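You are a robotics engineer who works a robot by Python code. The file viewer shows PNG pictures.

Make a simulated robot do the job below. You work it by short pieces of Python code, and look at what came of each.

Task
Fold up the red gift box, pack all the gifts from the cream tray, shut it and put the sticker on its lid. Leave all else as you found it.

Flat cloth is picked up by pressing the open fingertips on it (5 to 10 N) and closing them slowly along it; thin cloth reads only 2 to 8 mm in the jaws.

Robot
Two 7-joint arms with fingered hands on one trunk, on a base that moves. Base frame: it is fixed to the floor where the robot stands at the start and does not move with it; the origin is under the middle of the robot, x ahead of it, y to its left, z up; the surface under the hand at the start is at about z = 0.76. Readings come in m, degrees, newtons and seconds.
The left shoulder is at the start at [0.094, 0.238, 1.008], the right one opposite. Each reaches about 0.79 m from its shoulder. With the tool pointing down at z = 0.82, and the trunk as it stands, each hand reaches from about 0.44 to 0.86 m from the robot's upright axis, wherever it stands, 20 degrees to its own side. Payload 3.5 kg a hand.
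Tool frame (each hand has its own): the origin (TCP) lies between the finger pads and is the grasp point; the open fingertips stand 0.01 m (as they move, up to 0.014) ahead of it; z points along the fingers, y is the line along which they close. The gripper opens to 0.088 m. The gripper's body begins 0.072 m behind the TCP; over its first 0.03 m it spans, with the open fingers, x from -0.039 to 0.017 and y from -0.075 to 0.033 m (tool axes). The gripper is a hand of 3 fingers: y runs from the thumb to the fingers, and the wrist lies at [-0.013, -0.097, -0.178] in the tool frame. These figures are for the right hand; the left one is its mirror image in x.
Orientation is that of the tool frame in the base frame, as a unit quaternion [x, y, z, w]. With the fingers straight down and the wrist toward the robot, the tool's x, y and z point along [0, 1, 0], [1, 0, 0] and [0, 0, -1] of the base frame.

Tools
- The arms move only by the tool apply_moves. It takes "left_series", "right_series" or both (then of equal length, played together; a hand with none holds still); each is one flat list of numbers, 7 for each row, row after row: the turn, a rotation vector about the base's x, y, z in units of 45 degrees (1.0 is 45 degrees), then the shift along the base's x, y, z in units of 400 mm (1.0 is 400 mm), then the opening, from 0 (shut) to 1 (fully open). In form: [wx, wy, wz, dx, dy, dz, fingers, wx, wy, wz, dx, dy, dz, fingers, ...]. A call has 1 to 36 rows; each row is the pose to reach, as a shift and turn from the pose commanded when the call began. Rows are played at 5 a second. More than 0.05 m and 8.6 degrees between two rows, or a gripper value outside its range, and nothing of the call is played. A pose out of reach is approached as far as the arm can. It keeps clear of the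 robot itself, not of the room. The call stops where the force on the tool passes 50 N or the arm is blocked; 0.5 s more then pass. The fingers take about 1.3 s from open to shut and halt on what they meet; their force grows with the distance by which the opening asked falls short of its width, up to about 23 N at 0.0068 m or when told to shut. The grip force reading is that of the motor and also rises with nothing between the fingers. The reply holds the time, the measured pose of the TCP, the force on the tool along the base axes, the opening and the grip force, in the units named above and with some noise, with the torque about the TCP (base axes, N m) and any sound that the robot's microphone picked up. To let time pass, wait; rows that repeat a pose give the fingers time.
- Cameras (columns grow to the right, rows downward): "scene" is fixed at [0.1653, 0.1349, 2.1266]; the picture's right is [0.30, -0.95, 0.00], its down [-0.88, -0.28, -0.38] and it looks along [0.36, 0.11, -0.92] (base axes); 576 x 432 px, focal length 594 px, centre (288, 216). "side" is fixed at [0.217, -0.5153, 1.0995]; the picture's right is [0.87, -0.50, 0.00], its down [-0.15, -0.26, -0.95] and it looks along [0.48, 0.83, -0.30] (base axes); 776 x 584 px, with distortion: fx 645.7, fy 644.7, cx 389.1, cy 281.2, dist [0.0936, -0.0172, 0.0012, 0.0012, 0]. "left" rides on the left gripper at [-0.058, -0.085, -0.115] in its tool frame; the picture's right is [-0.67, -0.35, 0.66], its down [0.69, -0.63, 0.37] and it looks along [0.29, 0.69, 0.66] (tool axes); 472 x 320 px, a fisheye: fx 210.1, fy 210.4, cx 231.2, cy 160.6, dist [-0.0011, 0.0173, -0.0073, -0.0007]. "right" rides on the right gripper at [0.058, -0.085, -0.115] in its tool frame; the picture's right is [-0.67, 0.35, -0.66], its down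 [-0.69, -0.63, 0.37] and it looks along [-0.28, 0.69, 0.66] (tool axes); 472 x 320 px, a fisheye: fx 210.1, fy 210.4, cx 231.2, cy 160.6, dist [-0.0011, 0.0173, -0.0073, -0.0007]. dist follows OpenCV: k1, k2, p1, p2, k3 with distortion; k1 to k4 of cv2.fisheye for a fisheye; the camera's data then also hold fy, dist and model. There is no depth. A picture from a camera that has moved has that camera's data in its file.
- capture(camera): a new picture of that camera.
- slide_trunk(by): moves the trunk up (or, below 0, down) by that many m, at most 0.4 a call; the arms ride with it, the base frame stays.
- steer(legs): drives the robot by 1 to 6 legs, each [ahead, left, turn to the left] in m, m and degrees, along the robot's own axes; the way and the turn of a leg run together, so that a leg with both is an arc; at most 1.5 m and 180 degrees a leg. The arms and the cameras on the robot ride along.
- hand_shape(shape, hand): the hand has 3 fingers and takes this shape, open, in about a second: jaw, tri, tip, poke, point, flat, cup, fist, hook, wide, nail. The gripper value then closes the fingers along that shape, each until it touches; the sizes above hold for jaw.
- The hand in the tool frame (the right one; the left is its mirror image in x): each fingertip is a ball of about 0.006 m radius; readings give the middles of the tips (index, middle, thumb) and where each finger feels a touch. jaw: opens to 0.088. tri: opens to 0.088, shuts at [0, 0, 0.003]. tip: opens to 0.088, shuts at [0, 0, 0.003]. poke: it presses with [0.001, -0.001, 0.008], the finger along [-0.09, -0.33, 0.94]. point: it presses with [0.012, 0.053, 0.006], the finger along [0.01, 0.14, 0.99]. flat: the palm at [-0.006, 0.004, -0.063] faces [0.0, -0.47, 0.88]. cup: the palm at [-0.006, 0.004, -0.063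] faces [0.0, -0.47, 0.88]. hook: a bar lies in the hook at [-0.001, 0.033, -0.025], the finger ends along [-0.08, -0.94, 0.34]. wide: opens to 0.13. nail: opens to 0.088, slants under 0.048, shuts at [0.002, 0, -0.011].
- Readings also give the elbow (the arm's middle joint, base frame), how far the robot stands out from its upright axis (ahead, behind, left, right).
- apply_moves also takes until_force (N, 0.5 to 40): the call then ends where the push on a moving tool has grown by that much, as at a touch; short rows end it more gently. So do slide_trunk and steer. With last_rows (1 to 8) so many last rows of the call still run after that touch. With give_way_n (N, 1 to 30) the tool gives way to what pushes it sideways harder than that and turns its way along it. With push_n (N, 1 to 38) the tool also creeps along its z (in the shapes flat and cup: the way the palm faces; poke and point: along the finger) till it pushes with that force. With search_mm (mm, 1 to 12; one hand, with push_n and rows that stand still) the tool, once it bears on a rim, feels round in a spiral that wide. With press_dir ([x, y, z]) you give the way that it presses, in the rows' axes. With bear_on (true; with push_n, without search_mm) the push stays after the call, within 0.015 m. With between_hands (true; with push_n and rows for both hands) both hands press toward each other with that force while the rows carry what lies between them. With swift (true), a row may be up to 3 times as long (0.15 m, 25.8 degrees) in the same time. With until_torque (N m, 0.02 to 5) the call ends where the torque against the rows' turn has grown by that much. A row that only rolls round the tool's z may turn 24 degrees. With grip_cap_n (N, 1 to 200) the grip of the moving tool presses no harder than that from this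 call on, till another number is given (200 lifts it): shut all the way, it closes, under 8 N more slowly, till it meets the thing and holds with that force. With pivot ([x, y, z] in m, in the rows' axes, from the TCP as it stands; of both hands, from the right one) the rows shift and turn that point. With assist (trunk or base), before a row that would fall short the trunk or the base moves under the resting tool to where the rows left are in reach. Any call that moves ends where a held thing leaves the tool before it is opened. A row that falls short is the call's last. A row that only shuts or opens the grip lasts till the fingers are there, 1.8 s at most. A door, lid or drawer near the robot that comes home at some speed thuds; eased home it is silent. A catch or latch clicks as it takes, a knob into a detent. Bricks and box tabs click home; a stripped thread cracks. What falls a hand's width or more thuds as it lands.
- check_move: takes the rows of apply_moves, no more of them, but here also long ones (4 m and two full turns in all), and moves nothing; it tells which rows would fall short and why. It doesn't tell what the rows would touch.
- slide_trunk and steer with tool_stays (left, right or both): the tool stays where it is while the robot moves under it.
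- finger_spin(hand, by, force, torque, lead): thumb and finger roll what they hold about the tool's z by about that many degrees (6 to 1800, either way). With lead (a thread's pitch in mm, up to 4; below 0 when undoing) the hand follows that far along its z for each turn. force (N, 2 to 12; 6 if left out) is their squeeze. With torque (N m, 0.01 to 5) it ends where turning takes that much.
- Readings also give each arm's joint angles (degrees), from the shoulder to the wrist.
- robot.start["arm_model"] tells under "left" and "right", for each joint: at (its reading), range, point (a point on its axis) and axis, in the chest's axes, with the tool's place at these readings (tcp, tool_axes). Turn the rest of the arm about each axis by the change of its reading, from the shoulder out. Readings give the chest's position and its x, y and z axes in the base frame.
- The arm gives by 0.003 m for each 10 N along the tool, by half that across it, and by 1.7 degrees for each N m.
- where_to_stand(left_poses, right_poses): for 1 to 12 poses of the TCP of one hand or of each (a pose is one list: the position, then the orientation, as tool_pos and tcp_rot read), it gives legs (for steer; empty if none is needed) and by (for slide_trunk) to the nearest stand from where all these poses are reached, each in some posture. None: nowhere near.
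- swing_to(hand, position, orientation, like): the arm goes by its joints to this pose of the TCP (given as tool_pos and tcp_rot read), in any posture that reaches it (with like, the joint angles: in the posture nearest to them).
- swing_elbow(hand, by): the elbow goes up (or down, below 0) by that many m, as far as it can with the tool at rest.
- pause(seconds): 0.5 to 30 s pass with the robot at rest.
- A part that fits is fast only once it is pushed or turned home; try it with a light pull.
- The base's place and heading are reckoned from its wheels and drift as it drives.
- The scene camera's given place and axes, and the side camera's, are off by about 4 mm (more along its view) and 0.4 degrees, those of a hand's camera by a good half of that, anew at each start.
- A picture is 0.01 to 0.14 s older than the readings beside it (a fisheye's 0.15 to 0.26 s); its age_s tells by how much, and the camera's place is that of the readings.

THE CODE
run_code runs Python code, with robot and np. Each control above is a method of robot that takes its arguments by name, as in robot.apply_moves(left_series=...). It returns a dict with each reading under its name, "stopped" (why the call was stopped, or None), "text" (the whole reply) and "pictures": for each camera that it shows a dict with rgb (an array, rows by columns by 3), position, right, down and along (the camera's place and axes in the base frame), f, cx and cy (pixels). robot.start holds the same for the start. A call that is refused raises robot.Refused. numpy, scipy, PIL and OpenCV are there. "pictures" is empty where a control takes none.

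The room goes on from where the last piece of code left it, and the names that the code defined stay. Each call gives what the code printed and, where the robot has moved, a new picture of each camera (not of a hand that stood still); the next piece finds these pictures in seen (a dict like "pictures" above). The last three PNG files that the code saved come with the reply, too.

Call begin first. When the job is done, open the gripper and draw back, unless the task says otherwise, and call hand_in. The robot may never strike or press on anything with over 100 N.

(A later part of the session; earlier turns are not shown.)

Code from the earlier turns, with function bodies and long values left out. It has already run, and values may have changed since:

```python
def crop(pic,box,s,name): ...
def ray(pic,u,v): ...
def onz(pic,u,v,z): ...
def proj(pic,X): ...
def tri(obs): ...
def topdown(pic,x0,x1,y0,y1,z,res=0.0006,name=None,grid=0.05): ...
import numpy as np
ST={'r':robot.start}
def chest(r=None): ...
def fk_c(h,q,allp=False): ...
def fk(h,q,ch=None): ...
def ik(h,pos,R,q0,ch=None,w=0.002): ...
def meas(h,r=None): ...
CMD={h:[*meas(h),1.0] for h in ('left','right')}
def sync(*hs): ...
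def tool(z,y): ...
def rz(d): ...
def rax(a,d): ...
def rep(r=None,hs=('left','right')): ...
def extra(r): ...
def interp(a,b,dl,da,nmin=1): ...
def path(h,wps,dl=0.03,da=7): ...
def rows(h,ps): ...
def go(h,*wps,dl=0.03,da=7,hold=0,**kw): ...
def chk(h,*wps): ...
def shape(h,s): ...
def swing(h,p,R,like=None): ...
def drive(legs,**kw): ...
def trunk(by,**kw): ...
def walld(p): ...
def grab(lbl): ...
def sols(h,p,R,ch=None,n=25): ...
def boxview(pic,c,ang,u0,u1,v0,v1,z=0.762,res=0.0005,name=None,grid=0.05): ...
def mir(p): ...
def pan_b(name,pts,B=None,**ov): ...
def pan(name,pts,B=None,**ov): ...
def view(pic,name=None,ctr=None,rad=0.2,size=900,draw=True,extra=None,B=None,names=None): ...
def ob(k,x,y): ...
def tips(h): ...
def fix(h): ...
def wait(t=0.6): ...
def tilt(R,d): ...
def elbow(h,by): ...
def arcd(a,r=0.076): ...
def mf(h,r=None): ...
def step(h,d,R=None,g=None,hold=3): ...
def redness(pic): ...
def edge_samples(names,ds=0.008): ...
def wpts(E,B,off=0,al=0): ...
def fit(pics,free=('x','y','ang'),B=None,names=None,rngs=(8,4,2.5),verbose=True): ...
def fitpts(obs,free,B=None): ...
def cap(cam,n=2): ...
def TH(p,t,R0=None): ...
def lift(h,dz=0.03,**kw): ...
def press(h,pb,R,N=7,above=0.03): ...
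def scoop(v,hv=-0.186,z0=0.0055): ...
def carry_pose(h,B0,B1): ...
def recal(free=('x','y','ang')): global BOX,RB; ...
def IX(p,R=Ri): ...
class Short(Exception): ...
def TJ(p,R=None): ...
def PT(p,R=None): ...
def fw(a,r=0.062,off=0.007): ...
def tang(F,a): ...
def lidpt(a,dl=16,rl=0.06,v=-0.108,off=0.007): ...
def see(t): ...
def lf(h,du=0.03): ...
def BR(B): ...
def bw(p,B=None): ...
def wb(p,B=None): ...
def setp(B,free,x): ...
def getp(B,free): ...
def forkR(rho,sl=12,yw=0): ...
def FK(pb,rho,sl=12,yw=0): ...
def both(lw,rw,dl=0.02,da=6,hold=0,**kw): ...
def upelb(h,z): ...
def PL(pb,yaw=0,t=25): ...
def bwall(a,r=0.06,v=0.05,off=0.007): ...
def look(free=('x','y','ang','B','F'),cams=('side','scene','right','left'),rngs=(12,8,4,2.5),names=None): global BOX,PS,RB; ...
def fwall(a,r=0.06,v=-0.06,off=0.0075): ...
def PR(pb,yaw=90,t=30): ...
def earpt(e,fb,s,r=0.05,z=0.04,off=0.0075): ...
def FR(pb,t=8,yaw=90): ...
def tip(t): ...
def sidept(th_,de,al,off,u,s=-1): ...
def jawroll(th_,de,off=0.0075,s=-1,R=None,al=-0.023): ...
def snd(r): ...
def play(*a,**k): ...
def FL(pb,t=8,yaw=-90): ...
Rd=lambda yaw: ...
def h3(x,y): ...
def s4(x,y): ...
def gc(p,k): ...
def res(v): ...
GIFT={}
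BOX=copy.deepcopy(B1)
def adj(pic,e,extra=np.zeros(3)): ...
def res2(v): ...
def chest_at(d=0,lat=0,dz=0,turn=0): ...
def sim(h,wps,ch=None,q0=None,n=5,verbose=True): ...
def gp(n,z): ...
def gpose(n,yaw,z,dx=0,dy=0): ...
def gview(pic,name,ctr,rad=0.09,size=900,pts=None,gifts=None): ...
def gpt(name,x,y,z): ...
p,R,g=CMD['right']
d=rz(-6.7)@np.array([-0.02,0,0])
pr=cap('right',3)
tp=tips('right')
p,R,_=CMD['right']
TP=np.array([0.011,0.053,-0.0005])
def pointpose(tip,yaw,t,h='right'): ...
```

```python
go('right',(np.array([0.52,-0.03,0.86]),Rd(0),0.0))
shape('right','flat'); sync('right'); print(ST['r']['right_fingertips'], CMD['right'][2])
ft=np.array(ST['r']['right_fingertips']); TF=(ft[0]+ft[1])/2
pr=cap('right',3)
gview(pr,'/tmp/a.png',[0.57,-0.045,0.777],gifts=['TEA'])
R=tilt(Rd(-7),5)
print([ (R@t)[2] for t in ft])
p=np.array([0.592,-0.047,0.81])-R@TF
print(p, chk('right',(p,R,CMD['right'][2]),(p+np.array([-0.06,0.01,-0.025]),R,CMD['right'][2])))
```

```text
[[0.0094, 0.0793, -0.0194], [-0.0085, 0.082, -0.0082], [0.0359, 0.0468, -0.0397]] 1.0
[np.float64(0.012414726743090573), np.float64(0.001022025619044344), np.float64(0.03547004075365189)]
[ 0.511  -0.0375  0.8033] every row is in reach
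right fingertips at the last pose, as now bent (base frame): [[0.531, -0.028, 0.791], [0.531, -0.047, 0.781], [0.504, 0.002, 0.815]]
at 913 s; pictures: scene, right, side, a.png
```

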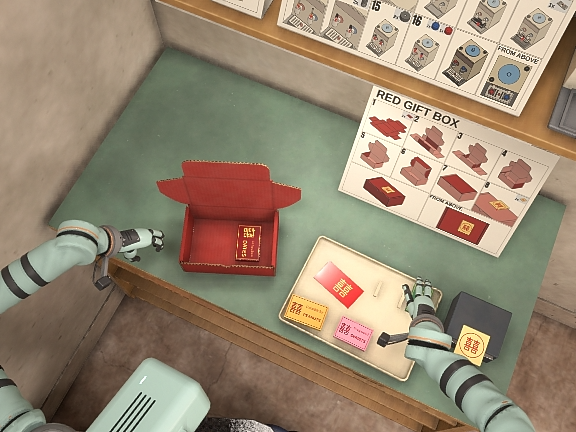

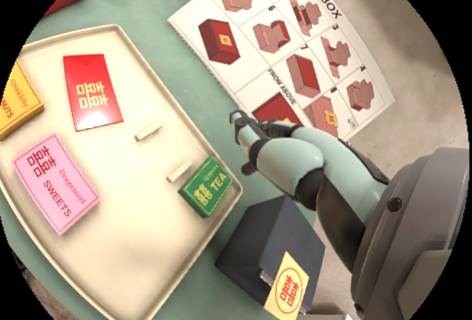

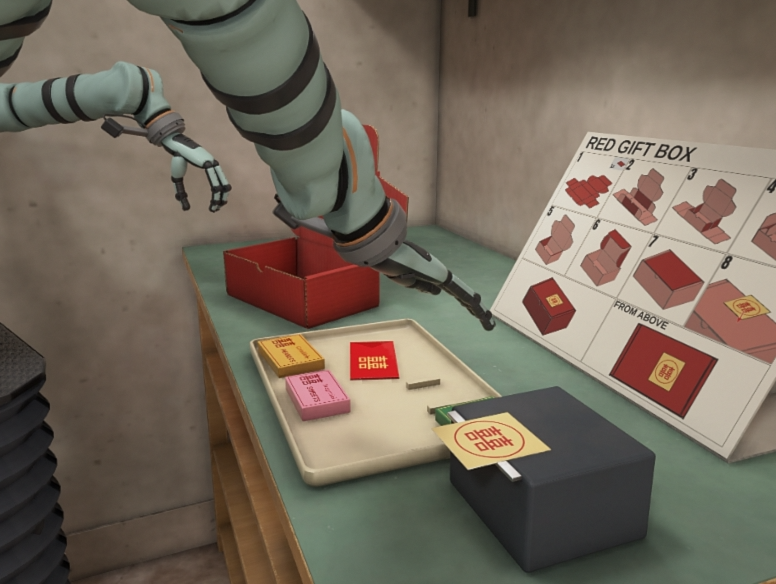

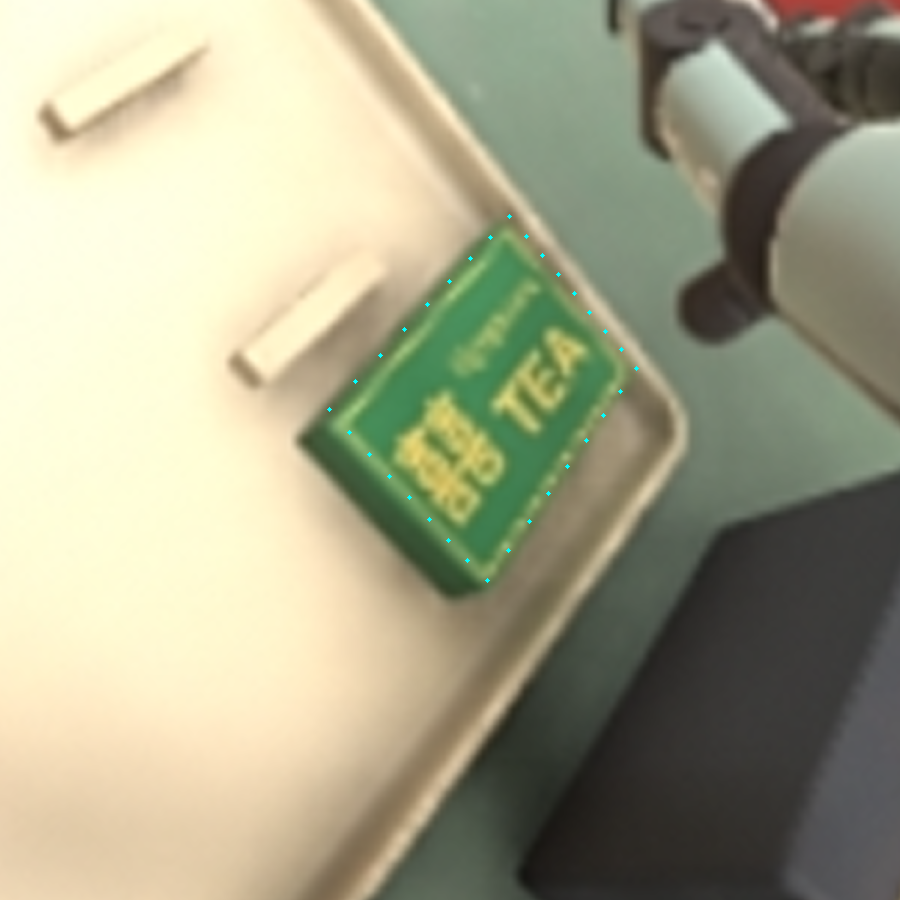

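```python
wait(0.8); ft=np.array(ST['r']['right_fingertips']); print(ft)
R=tilt(Rd(-7),5); TF=ft[1]
p=np.array([0.582,-0.047,0.805])-R@TF
go('right',(p+np.array([0,0,0.03]),R,1.0),(p,R,1.0),dl=0.015,hold=1); fix('right'); print(tips('right'))
r=go('right',(p-np.array([0,0,0.028]),R,1.0),dl=0.002,until_force=2); rep(hs=['right']); print(tips('right'))
sync('right'); p,R,_=CMD['right']; CMD['right'][2]=1.0
d=rz(-6.7)@np.array([-0.02,0,0])
r=go('right',(p,R,1.0),hold=3,push_n=3,press_dir=[0,0,-1]); rep(hs=['right'])
sync('right'); p,R,_=CMD['right']; CMD['right'][2]=1.0
r=go('right',(p+d,R,1.0),dl=0.003,hold=2,push_n=3,press_dir=[0,0,-1]); rep(hs=['right'])
pr=cap('right',3); tp=tips('right')
gview(pr,'/tmp/a.png',[0.57,-0.045,0.777],pts=list(tp),gifts=['SWEETS','TEA'])
```

```text
[[ 0.0094  0.0809 -0.0215]
 [-0.0093  0.0888 -0.0161]
 [ 0.0339  0.047  -0.0403]]
[[ 0.5768 -0.0281  0.8122]
 [ 0.5819 -0.0476  0.8062]
 [ 0.5487 -0.0004  0.8338]]
STOPPED: stopped in row 14 (right hand): the force on the tool changed by as much as was asked; the commanded pose now lies on the row's line, as far along as the tool got
R [0.4928, -0.0264, 0.7744] F [0.5, -0.1, 1.7] op 0.0805 g 0.1 elb [0.27, -0.22, 1.13] q [26, 107, -44, 133, 55, -58, 108]
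  | right_touch: [-, [-0.0093, 0.0901, -0.0121], -]
  | right joints allow a turn about the tool's z of: [50.0, -30.0]
  | stopped in row 14 (right hand): the force on the tool changed by as much as was asked; the commanded pose now lies on the row's line, as far along as the tool got
[[ 0.5758 -0.0269  0.7887]
 [ 0.5811 -0.0461  0.7842]
 [ 0.5477  0.001   0.8103]]
R [0.4946, -0.0267, 0.7744] F [-1.0, 1.1, 3.3] op 0.0805 g 0.0 elb [0.27, -0.21, 1.12] q [26, 106, -44, 132, 55, -58, 108]
  | left_mean force: [-0.05, -0.4, 0.29]
  | right_mean force: [0.18, -0.26, 1.64]
  | right_touch: [-, [-0.0091, 0.0903, -0.0123], -]
  | right joints allow a turn about the tool's z of: [50.0, -30.0]
R [0.4732, -0.0244, 0.7732] F [-0.7, -0.1, 1.8] op 0.0805 g 0.0 elb [0.26, -0.21, 1.14] q [24, 109, -44, 136, 51, -58, 113]
  | left_mean force: [0.08, 0.52, -0.41]
  | right_mean force: [0.51, 0.33, 1.34]
  | right_touch: [-, [-0.0089, 0.0891, -0.0132], -]
  | right joints allow a turn about the tool's z of: [50.0, -30.0]
at 922 s; pictures: scene, right, side, a.png
```

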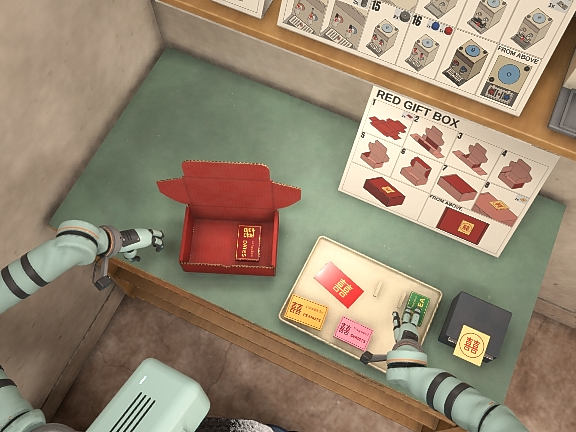

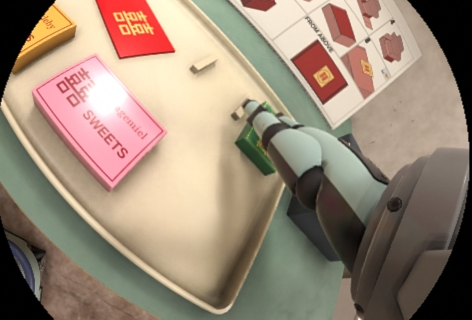

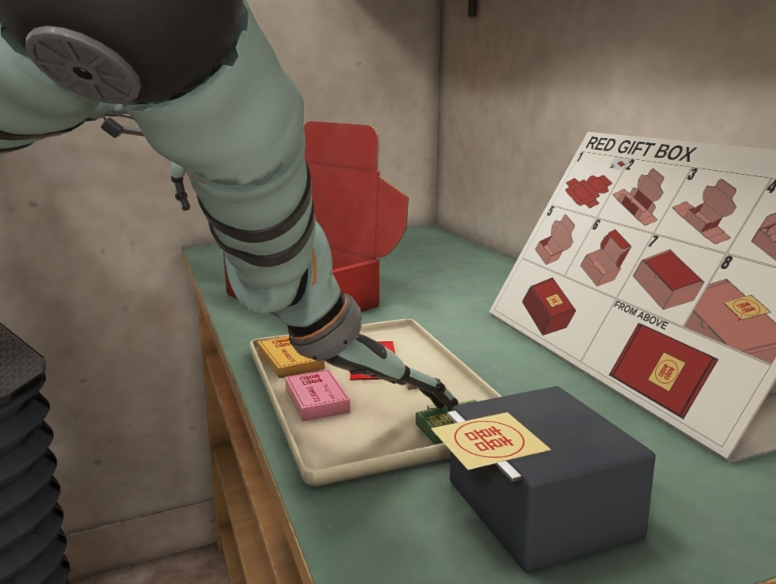

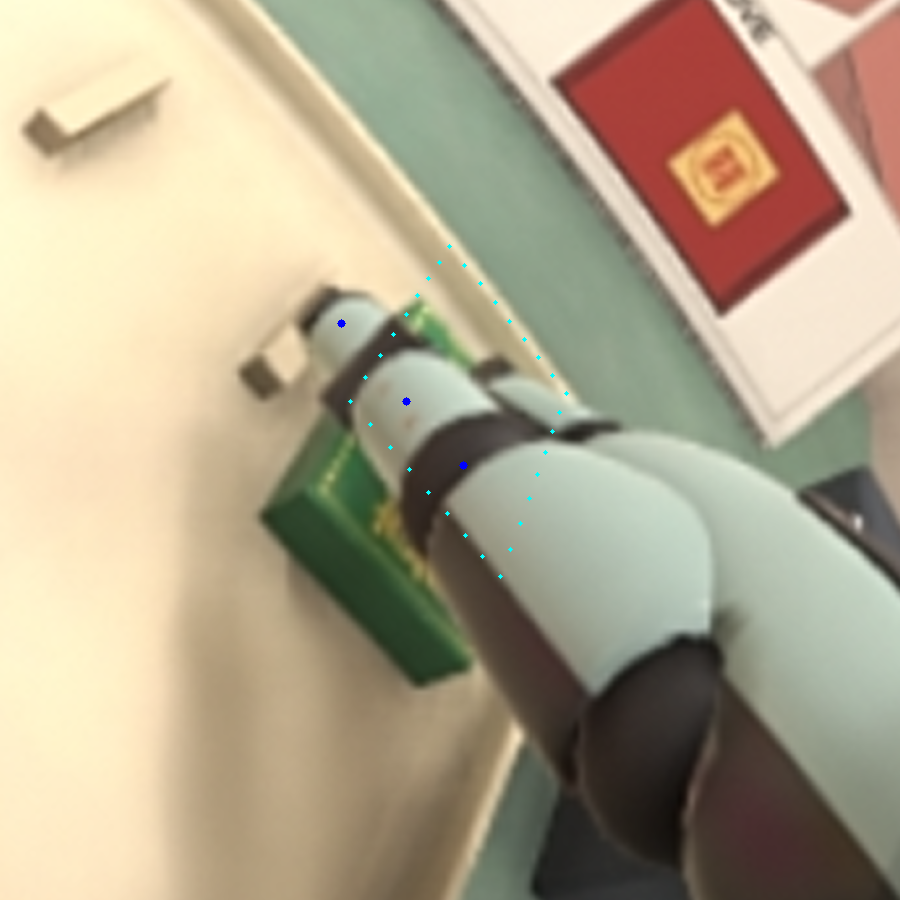

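```python
sync('right'); p,R,_=CMD['right']; CMD['right'][2]=1.0
tip=p+R@TF
R2_=tilt(Rd(12),5); tip2=tip+rz(-6.7)@np.array([-0.045,0.007,0])
r=go('right',(tip2-R2_@TF,R2_,1.0),dl=0.004,da=2,hold=1,push_n=3,press_dir=[0,0,-1]); rep(hs=['right'])
sync('right'); p,R,_=CMD['right']; CMD['right'][2]=1.0
go('right',(p+np.array([0.0,0,0.02]),R,1.0),dl=0.01)
go('right',(np.array([0.53,-0.03,0.87]),Rd(40),1.0))
shape('right','jaw'); sync('right')
go('right',(np.array([0.525,-0.035,0.83]),Rd(83),0.7),hold=2); fix('right'); rep(hs=['right'])
pr=cap('right',3); tp=tips('right')
gview(pr,'/tmp/a.png',[0.52,-0.035,0.777],pts=list(tp),gifts=['SWEETS'])
```

```text
R [0.4289, -0.0412, 0.7748] F [0.9, 0.3, 3.5] op 0.0805 g 0.0 elb [0.25, -0.2, 1.2] q [20, 122, -55, 140, 21, -32, 111]
  | right_touch: [-, [-0.0088, 0.0886, -0.0118], -]
  | right joints allow a turn about the tool's z of: [60.0, -280.0]
R [0.525, -0.0358, 0.8309] F [0.5, 0.6, -0.8] op 0.0624 g 0.1 elb [0.31, -0.16, 1.2] q [-31, 129, 3, 96, -12, 53, 56]
  | right joints allow a turn about the tool's z of: [160.0, -300.0]
at 932 s; pictures: scene, right, side, a.png
```

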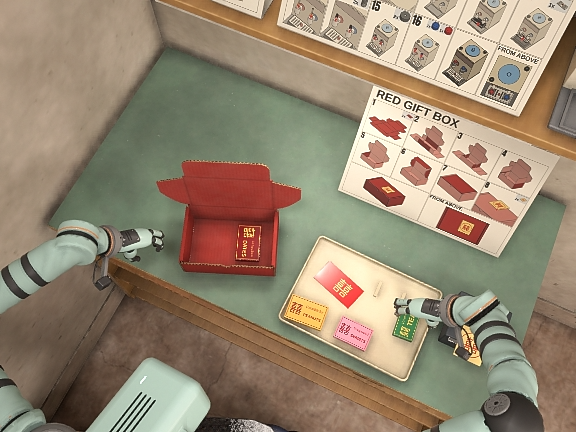

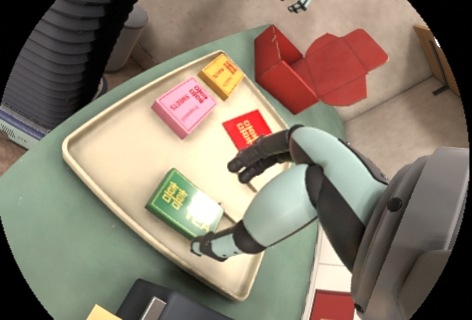

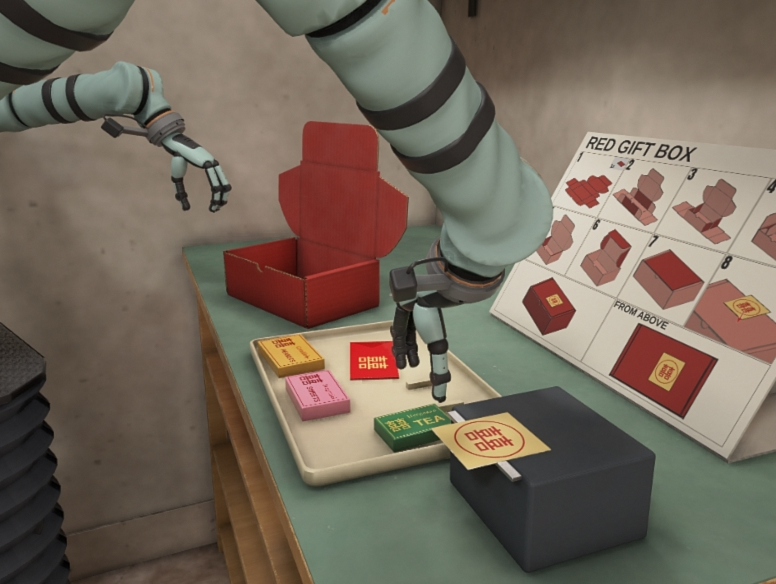

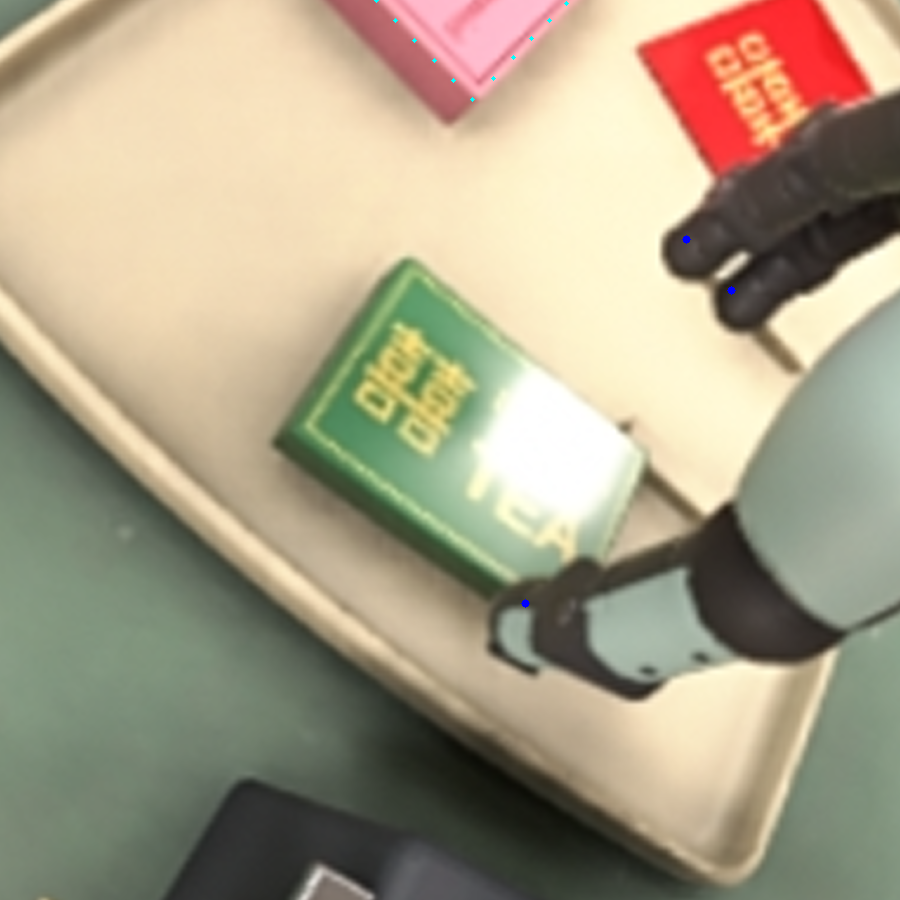

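```python
A=gpt('/tmp/a.png',410,258,0.778); D=gpt('/tmp/a.png',293,430,0.778); B_=gpt('/tmp/a.png',649,460,0.778)
c=(D+B_)/2; yaw=np.degrees(np.arctan2(*(B_-A)[[1,0]])); print(A,D,B_,c,yaw,np.linalg.norm(B_-A),np.linalg.norm(A-D))
print('rim',[gpt('/tmp/a.png',*xy,0.778) for xy in [(200,510),(400,680)]])
GIFT['TEA'][:3]=[c[0],c[1],yaw]
p,R=gpose('TEA',yaw+90,0.80,dx=0.003,dy=0.001); g=0.057/0.088
go('right',(p,R,g),hold=2); fix('right'); print(tips('right'))
p,R,_=CMD['right']; p=p.copy(); p[2]-=0.024
r=go('right',(p,R,g),dl=0.004,until_force=2.5); rep(hs=['right'])
if not r['stopped']:
    r=go('right',(p,R,0.0),hold=4,grip_cap_n=10); rep(hs=['right']); print(tips('right'))
```

```text
[ 0.4939 -0.0048  0.778 ] [ 0.4904 -0.0501  0.778 ] [ 0.5638 -0.0108  0.778 ] [ 0.5271 -0.0305  0.778 ] -4.9069069969564865 0.0701050979041437 0.04546812159869433
rim [array([ 0.4827, -0.0723,  0.778 ]), array([ 0.5288, -0.0807,  0.778 ])]
[[ 0.5225  0.0052  0.7971]
 [ 0.5359  0.0035  0.7971]
 [ 0.5219 -0.0641  0.7968]]
R [0.5233, -0.0304, 0.7762] F [0.3, 0.1, 0.1] op 0.0582 g 0.1 elb [0.34, -0.14, 1.17] q [-53, 132, 18, 92, -4, 49, 47]
  | right joints allow a turn about the tool's z of: [150.0, -50.0]
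R [0.5231, -0.0304, 0.7764] F [0.1, 1.0, 1.2] op 0.0389 g 10.6 elb [0.34, -0.14, 1.17] q [-53, 132, 18, 92, -4, 49, 47]
  | left_mean force: [-0.2, -0.06, -0.07]
  | right_mean force: [-0.01, -0.19, 0.31]
  | right_touch: [[0.005, 0.0211, 0.0037], [-0.0092, 0.0205, 0.0043], [-0.0006, -0.0243, 0.0032]]
  | right joints allow a turn about the tool's z of: [150.0, -50.0]
[[ 0.5205 -0.0059  0.7726]
 [ 0.5343 -0.0065  0.7721]
 [ 0.5203 -0.0597  0.7739]]
at 937 s; pictures: scene, right, side
```

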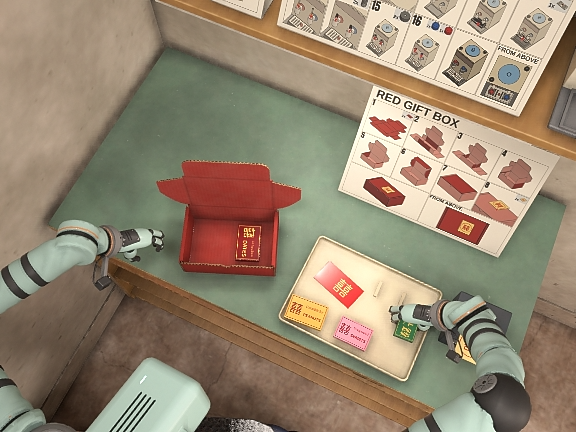

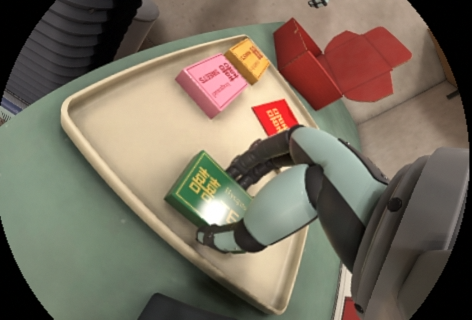

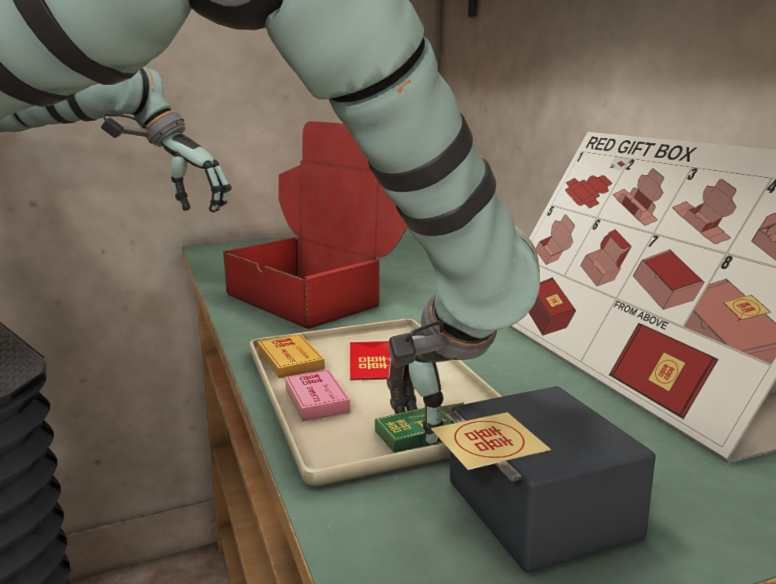

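```python
p,R,g=CMD['right']
go('right',(p+np.array([0,0,0.03]),R,0.0),dl=0.008,hold=1)
go('right',(p+np.array([0,0,0.10]),R,0.0),dl=0.025,hold=2); rep(hs=['right'])
Rp=Rd(BOX['ang']+90)
pa=bw([0.006,-0.038,0.115])
print(chk('right',(bw([-0.02,-0.20,0.12]),Rd(BOX['ang']+80),0.0),(pa,Rp,0.0),(bw([0.006,-0.038,0.024]),Rp,0.0)))
sim('right',[(bw([-0.02,-0.20,0.12]),Rd(BOX['ang']+80)),(pa,Rp),(bw([0.006,-0.038,0.024]),Rp)]);
```

```text
R [0.5242, -0.0275, 0.8788] F [0.1, 0.7, 0.2] op 0.0385 g 9.7 elb [0.29, -0.15, 1.23] q [-15, 131, -7, 98, -17, 59, 59]
  | left_mean force: [0.09, 0.16, -0.11]
  | right_mean force: [-0.41, 0.21, -0.26]
  | right_touch: [[0.0052, 0.0209, 0.004], [-0.0093, 0.0202, 0.0036], [0.0, -0.0251, 0.0033]]
  | right joints allow a turn about the tool's z of: [170.0, -300.0]
right hand would fall short: row 3, 4, 5, 6 (row 3: joint 1, 2 at its end (1 is at the shoulder); short by 0.046 m and 2.0 degrees; another posture of the arm reaches the last pose; with assist the robot looks for a place from which the rows are in reach)
right fingertips at the last pose, as now bent (base frame): [[0.588, 0.399, 0.781], [0.602, 0.404, 0.781], [0.606, 0.349, 0.783]]
   [-63 144  63  90 -36  36  98] err 17.0 mm elb [ 0.38 -0.08  1.17]
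   [-63 144  68 108 -26   6 100] err 103.0 mm elb [ 0.38 -0.08  1.17]
   [-63 144  59 111  74   3  -2] err 149.8 mm elb [ 0.38 -0.08  1.17]
at 940 s; pictures: scene, right, side
```

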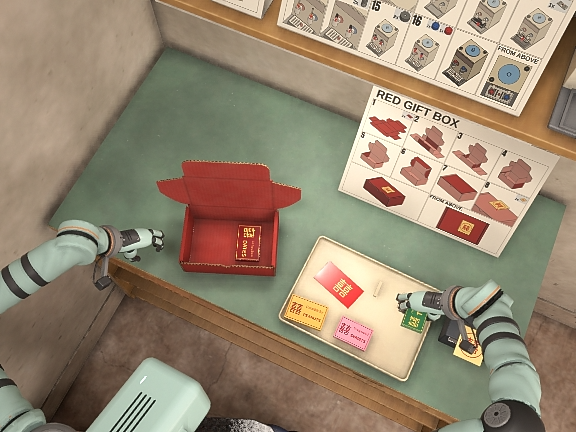

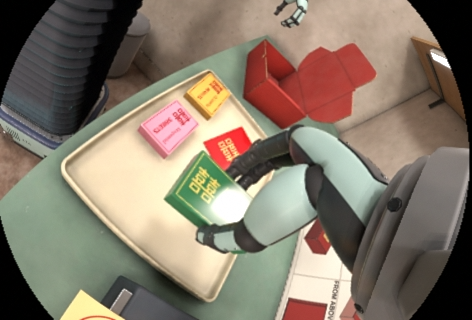

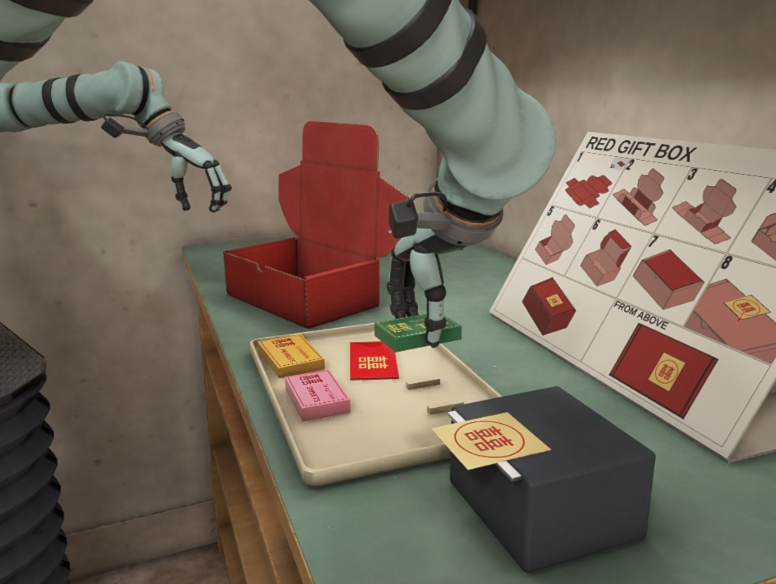

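```python
elbow('right',-0.10); rep(hs=['right'])
print(chk('right',(bw([-0.02,-0.20,0.12]),Rd(BOX['ang']+80),0.0),(pa,Rp,0.0),(bw([0.006,-0.038,0.024]),Rp,0.0)))
sim('right',[(bw([-0.02,-0.20,0.12]),Rd(BOX['ang']+80)),(pa,Rp),(bw([0.006,-0.038,0.024]),Rp)]);
```

```text
R [0.5262, -0.0288, 0.8781] F [0.0, 0.0, 0.1] op 0.0386 g 9.9 elb [0.27, -0.2, 1.16] q [-17, 112, 13, 98, -49, 66, 81]
  | right_touch: [[0.0048, 0.02, 0.0043], [-0.0085, 0.0212, 0.0039], [-0.0007, -0.0248, 0.0034]]
  | right hand out of reach, approached as far as the arm can: row 1
right hand would fall short: row 3, 4, 5, 6 (row 3: joint 1, 2 at its end (1 is at the shoulder); short by 0.043 m and 2.0 degrees; another posture of the arm reaches the last pose; with assist the robot looks for a place from which the rows are in reach)
right fingertips at the last pose, as now bent (base frame): [[0.588, 0.399, 0.781], [0.602, 0.404, 0.781], [0.606, 0.349, 0.783]]
   [-63 144  64  89 -37  38  98] err 16.0 mm elb [ 0.38 -0.08  1.16]
   [-63 144  68 108 -28   6 103] err 101.0 mm elb [ 0.38 -0.08  1.17]
   [-63 144  60 111  68   3   4] err 147.2 mm elb [ 0.38 -0.09  1.16]
at 941 s; pictures: scene, side
```

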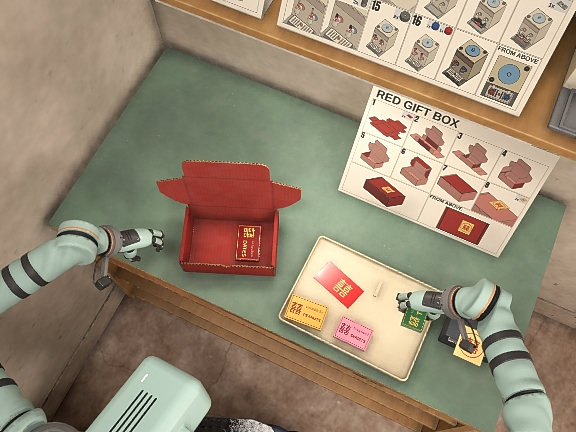

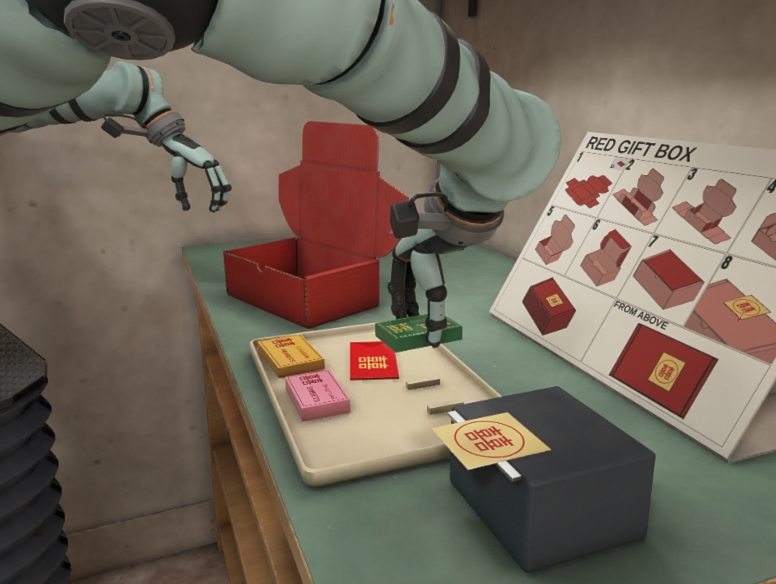

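```python
q0=np.array(ST['r']['right_joint angles'])
def swingsim(h,q0,q1,n=8):
    for t in np.linspace(0,1,n+1):
        p,R,J=fk(h,q0+(q1-q0)*t); print('  ',np.round(p,3),'z',np.round(R[:,2],2),'elb',np.round(J[3],2),'wr',np.round(J[5],2))
for tgt,yaw,like in [([0.55,0.08,0.92],70,[70,85,-60,100,140,-65,-30]),([0.55,0.08,0.92],70,[70,85,-60,100,-40,65,130]),([0.55,0.05,0.92],40,[68,98,-64,118,100,-50,30])]:
    q1,e,ea=ik('right',np.array(tgt),Rd(yaw),np.array(like,float)); print(np.round(q1),e)
    swingsim('right',q0,q1)
    sim('right',[(bw([-0.02,-0.20,0.12]),Rd(BOX['ang']+80)),(pa,Rp),(bw([0.006,-0.038,0.024]),Rp)],q0=q1)
```

```text
[ 71. 101. -58. 112. 136. -58. -17.] 9.262584467793144e-08
   [ 0.524 -0.031  0.88 ] z [ 0. -0. -1.] elb [ 0.27 -0.21  1.16] wr [ 0.53 -0.13  1.06]
   [0.571 0.015 0.921] z [ 0.27  0.25 -0.93] elb [ 0.27 -0.21  1.15] wr [ 0.53 -0.12  1.06]
   [0.619 0.033 0.965] z [ 0.5   0.34 -0.79] elb [ 0.27 -0.21  1.15] wr [ 0.53 -0.12  1.07]
   [0.659 0.028 0.994] z [ 0.66  0.29 -0.7 ] elb [ 0.27 -0.22  1.14] wr [ 0.53 -0.11  1.07]
   [0.683 0.013 0.996] z [ 0.69  0.16 -0.7 ] elb [ 0.27 -0.21  1.13] wr [ 0.53 -0.09  1.07]
   [0.685 0.007 0.976] z [ 0.61  0.05 -0.79] elb [ 0.28 -0.21  1.13] wr [ 0.53 -0.08  1.07]
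   [0.661 0.018 0.946] z [ 0.43 -0.   -0.9 ] elb [ 0.29 -0.21  1.13] wr [ 0.53 -0.06  1.08]
   [0.614 0.046 0.923] z [ 0.21 -0.02 -0.98] elb [ 0.3  -0.21  1.13] wr [ 0.53 -0.04  1.09]
   [0.55 0.08 0.92] z [ 0.  0. -1.] elb [ 0.31 -0.2   1.13] wr [ 0.53 -0.02  1.1 ]
   [ 82  66 -62  84 137 -76 -29] err 0.0 mm elb [ 0.43 -0.08  1.06]
   [ 92  40 -66  66 134 -79 -28] err 0.0 mm elb [0.47 0.06 1.05]
   [ 84  35 -66  61 128 -72 -37] err 0.0 mm elb [0.46 0.07 1.  ]
[ 73. 101. -61. 112. -75.  57. 132.] 9.614015500644422e-08
   [ 0.524 -0.031  0.88 ] z [ 0. -0. -1.] elb [ 0.27 -0.21  1.16] wr [ 0.53 -0.13  1.06]
   [ 0.527 -0.028  0.883] z [-0.   -0.01 -1.  ] elb [ 0.27 -0.21  1.15] wr [ 0.53 -0.12  1.06]
   [ 0.53  -0.021  0.886] z [-0.01 -0.01 -1.  ] elb [ 0.27 -0.21  1.15] wr [ 0.53 -0.12  1.06]
   [ 0.533 -0.011  0.888] z [-0.02 -0.01 -1.  ] elb [ 0.27 -0.21  1.14] wr [ 0.53 -0.11  1.07]
   [0.537 0.003 0.892] z [-0.02 -0.01 -1.  ] elb [ 0.28 -0.21  1.13] wr [ 0.53 -0.09  1.07]
   [0.541 0.02  0.896] z [-0.02 -0.   -1.  ] elb [ 0.28 -0.21  1.13] wr [ 0.53 -0.08  1.07]
   [0.545 0.039 0.902] z [-0.02  0.   -1.  ] elb [ 0.29 -0.21  1.13] wr [ 0.53 -0.06  1.08]
   [0.548 0.059 0.91 ] z [-0.01  0.   -1.  ] elb [ 0.3  -0.2   1.13] wr [ 0.53 -0.04  1.09]
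   [0.55 0.08 0.92] z [ 0.  0. -1.] elb [ 0.31 -0.2   1.13] wr [ 0.53 -0.02  1.1 ]
   [ 85  67 -67  84 -82  73 108] err 0.0 mm elb [ 0.43 -0.08  1.07]
   [ 95  41 -71  66 -85  75 107] err 0.0 mm elb [0.47 0.06 1.06]
   [ 87  36 -72  61 -86  68 103] err 0.0 mm elb [0.46 0.07 1.01]
[ 71. 110. -61. 123. 109. -47.  24.] 7.895983563826143e-08
   [ 0.524 -0.031  0.88 ] z [ 0. -0. -1.] elb [ 0.27 -0.21  1.16] wr [ 0.53 -0.13  1.06]
   [0.559 0.017 0.914] z [ 0.2   0.21 -0.96] elb [ 0.27 -0.21  1.16] wr [ 0.52 -0.12  1.06]
   [0.593 0.045 0.951] z [ 0.38  0.33 -0.86] elb [ 0.27 -0.21  1.16] wr [ 0.52 -0.1   1.07]
   [0.624 0.054 0.98 ] z [ 0.51  0.35 -0.79] elb [ 0.27 -0.21  1.16] wr [ 0.52 -0.09  1.07]
   [0.646 0.048 0.993] z [ 0.58  0.29 -0.76] elb [ 0.27 -0.21  1.15] wr [ 0.51 -0.08  1.08]
   [0.652 0.039 0.987] z [ 0.55  0.2  -0.81] elb [ 0.27 -0.21  1.15] wr [ 0.51 -0.07  1.08]
   [0.639 0.034 0.966] z [ 0.44  0.11 -0.89] elb [ 0.27 -0.21  1.15] wr [ 0.5  -0.05  1.09]
   [0.604 0.038 0.94 ] z [ 0.24  0.05 -0.97] elb [ 0.27 -0.21  1.15] wr [ 0.49 -0.04  1.09]
   [0.55 0.05 0.92] z [ 0. -0. -1.] elb [ 0.27 -0.21  1.15] wr [ 0.48 -0.02  1.1 ]
   [ 80  65 -59  84 136 -78 -27] err 0.0 mm elb [ 0.43 -0.08  1.05]
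   [ 91  39 -63  66 132 -80 -27] err 0.0 mm elb [0.47 0.06 1.04]
   [ 83  35 -64  61 126 -73 -36] err 0.0 mm elb [0.46 0.07 0.99]
at 941 s; pictures: none, as the robot has not moved
```

```python
for q in ([87,36,-72,61,-86,68,103],[84,35,-66,61,128,-72,-37]):
    print(np.round([wb(j) for j in fk('right',np.array(q,float))[2][3:]],3))
swing('right',np.array([0.55,0.08,0.92]),Rd(70),like=[73,101,-61,112,-75,57,132]); sync('right'); CMD['right'][2]=0.0; rep(hs=['right'])
go('right',(bw([-0.02,-0.20,0.125]),Rd(BOX['ang']+80),0.0),(pa,Rp,0.0),dl=0.025,da=5,hold=2); fix('right'); rep(hs=['right'])
look(('x','y','ang'))
```

```text
[[-0.206 -0.307  0.25 ]
 [-0.121 -0.266  0.232]
 [ 0.019 -0.134  0.204]
 [ 0.02  -0.101  0.16 ]]
[[-0.209 -0.307  0.236]
 [-0.124 -0.267  0.221]
 [ 0.019 -0.135  0.202]
 [ 0.018 -0.102  0.158]]
R [0.5497, 0.0806, 0.9213] F [0.5, 0.5, 0.2] op 0.0383 g 10.5 elb [0.3, -0.2, 1.13] q [71, 102, -57, 113, -74, 58, 131]
  | right_touch: [[0.0051, 0.0215, 0.0039], [-0.0088, 0.021, 0.0038], [0.0, -0.0244, 0.0028]]
R [0.6012, 0.3771, 0.875] F [-0.7, 0.7, 0.1] op 0.0389 g 10.3 elb [0.47, 0.05, 1.05] q [93, 42, -68, 68, -88, 77, 108]
  | right_touch: [[0.0047, 0.0201, 0.0025], [-0.0088, 0.02, 0.0032], [-0.0002, -0.0252, 0.0026]]
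  | right joints allow a turn about the tool's z of: [40.0, -40.0]
fit {'x': 584.2, 'y': 415.4, 'ang': 14.3} n [192, 235, 81, 135] med 0.4
at 948 s; pictures: scene, right, side
```

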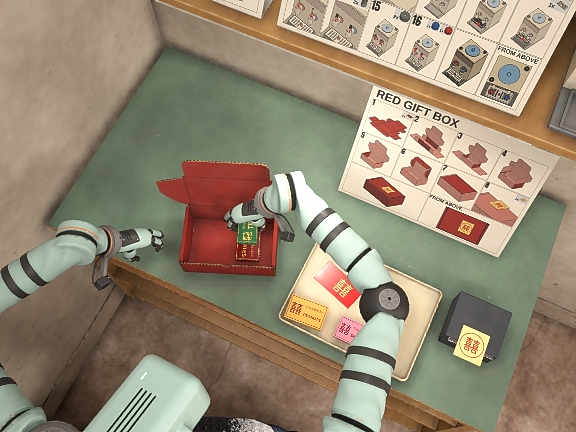

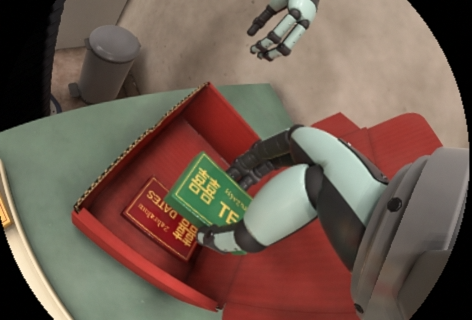

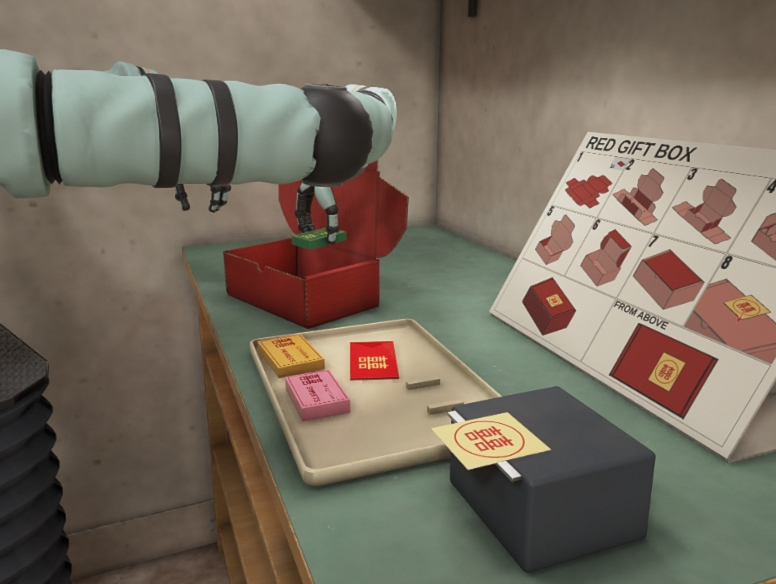

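```python
p,R,g=CMD['right']; p=p+rz(BOX['ang'])@np.array([0,0.002,0])
r=go('right',(np.array([p[0],p[1],0.805]),R,0.0),dl=0.012,until_force=3); rep(hs=['right'])
if not r['stopped']:
    r=go('right',(np.array([p[0],p[1],0.780]),R,0.0),dl=0.002,until_force=2); rep(hs=['right'])
print(wb(meas('right')[0]))
if r['stopped'] and meas('right')[0][2]<0.793:
    sync('right'); p,R,g=CMD['right']
    go('right',(p+np.array([0,0,0.001]),R,0.62),hold=3); rep(hs=['right'])
    go('right',(p+np.array([0,0,0.10]),R,0.62),dl=0.02,hold=1)
```

```text
R [0.6001, 0.3815, 0.8029] F [0.4, -0.6, -0.6] op 0.0392 g 10.0 elb [0.46, 0.06, 1.01] q [87, 38, -69, 65, -89, 71, 106]
  | right_touch: [[0.0056, 0.0199, 0.0027], [-0.0082, 0.0207, 0.0025], [0.0001, -0.0254, 0.0028]]
  | right joints allow a turn about the tool's z of: [30.0, -30.0]
STOPPED: stopped in row 11 (right hand): the force on the tool changed by as much as was asked; the commanded pose now lies on the row's line, as far along as the tool got
R [0.6016, 0.3801, 0.7884] F [-0.9, -0.4, 0.1] op 0.0393 g 9.9 elb [0.46, 0.06, 1.01] q [86, 37, -69, 63, -89, 70, 104]
  | right_touch: [[0.0046, 0.0201, 0.0024], [-0.0092, 0.0197, 0.0028], [-0.0002, -0.0258, 0.0035]]
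  | right joints allow a turn about the tool's z of: [30.0, -30.0]
  | stopped in row 11 (right hand): the force on the tool changed by as much as was asked; the commanded pose now lies on the row's line, as far along as the tool got
[ 0.0081 -0.0385  0.0274]
R [0.5997, 0.38, 0.7886] F [-1.2, 0.5, -1.0] op 0.0558 g 0.0 elb [0.46, 0.06, 1.01] q [86, 37, -69, 64, -89, 70, 105]
  | left_mean force: [0.21, -0.02, -0.14]
  | right_mean force: [-0.18, 0.13, -0.06]
  | right joints allow a turn about the tool's z of: [30.0, -30.0]
at 957 s; pictures: scene, right, side
```

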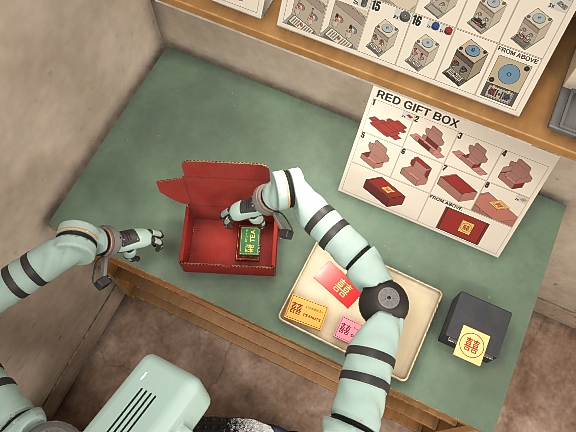

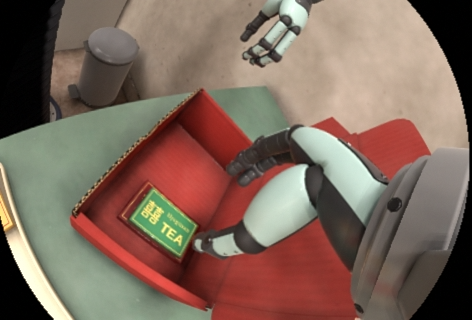

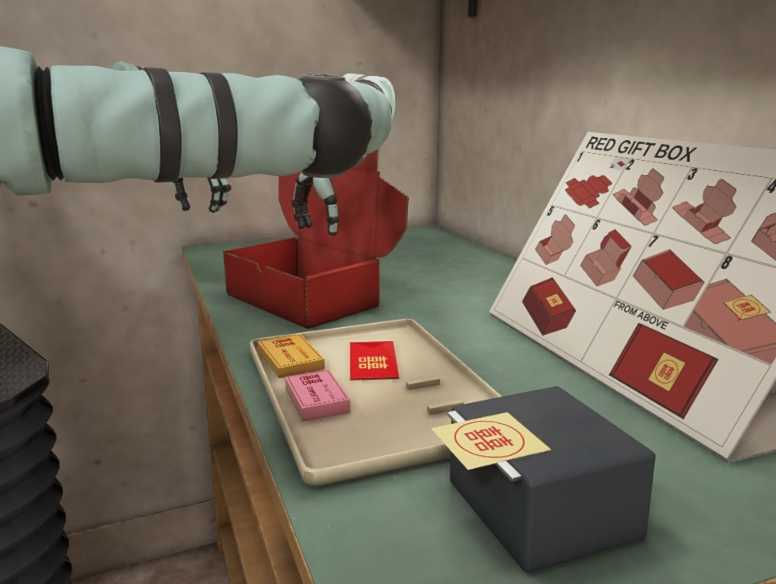

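```python
go('right',(bw([-0.02,-0.20,0.14]),Rd(BOX['ang']+80),0.6),(np.array([0.58,-0.01,0.91]),Rd(65),0.6),dl=0.04); rep(hs=['right'])
p,R=gpose('PEANUTS',-3.3,0.88,dy=0.003); g=0.069/0.088
print(chk('left',(p,R,g),(p-np.array([0,0,0.105]),R,g)))
go('left',(p,R,g),dl=0.035)
p[2]=0.803
go('left',(p,R,g),dl=0.02,hold=2); fix('left'); rep(hs=['left'])
pl=cap('left',3); tp=tips('left'); print(tp)
gview(pl,'/tmp/a.png',[p[0],p[1],0.777],pts=list(tp)+[[t[0],t[1],0.777] for t in tp],gifts=['SWEETS','PEANUTS','ENV'])
```

```text
R [0.5769, -0.0091, 0.906] F [-0.9, 0.0, -0.2] op 0.0539 g 0.0 elb [0.28, -0.21, 1.14] q [61, 107, -56, 101, -62, 59, 113]
  | right joints allow a turn about the tool's z of: [30.0, -320.0]
every row is in reach
left fingertips at the last pose, as now bent (base frame): [[0.508, 0.192, 0.775], [0.51, 0.206, 0.775], [0.462, 0.199, 0.775]]
L [0.4879, 0.1986, 0.8027] F [-0.1, -0.4, -0.2] op 0.0688 g 0.1 elb [0.34, 0.5, 1.01] q [97, 7, -80, 88, 72, -98, 117]
  | left joints allow a turn about the tool's z of: [130.0, -50.0]
[[0.528  0.1916 0.8005]
 [0.5282 0.2047 0.7994]
 [0.4469 0.2008 0.7999]]
at 965 s; pictures: scene, right, left, side, a.png
```

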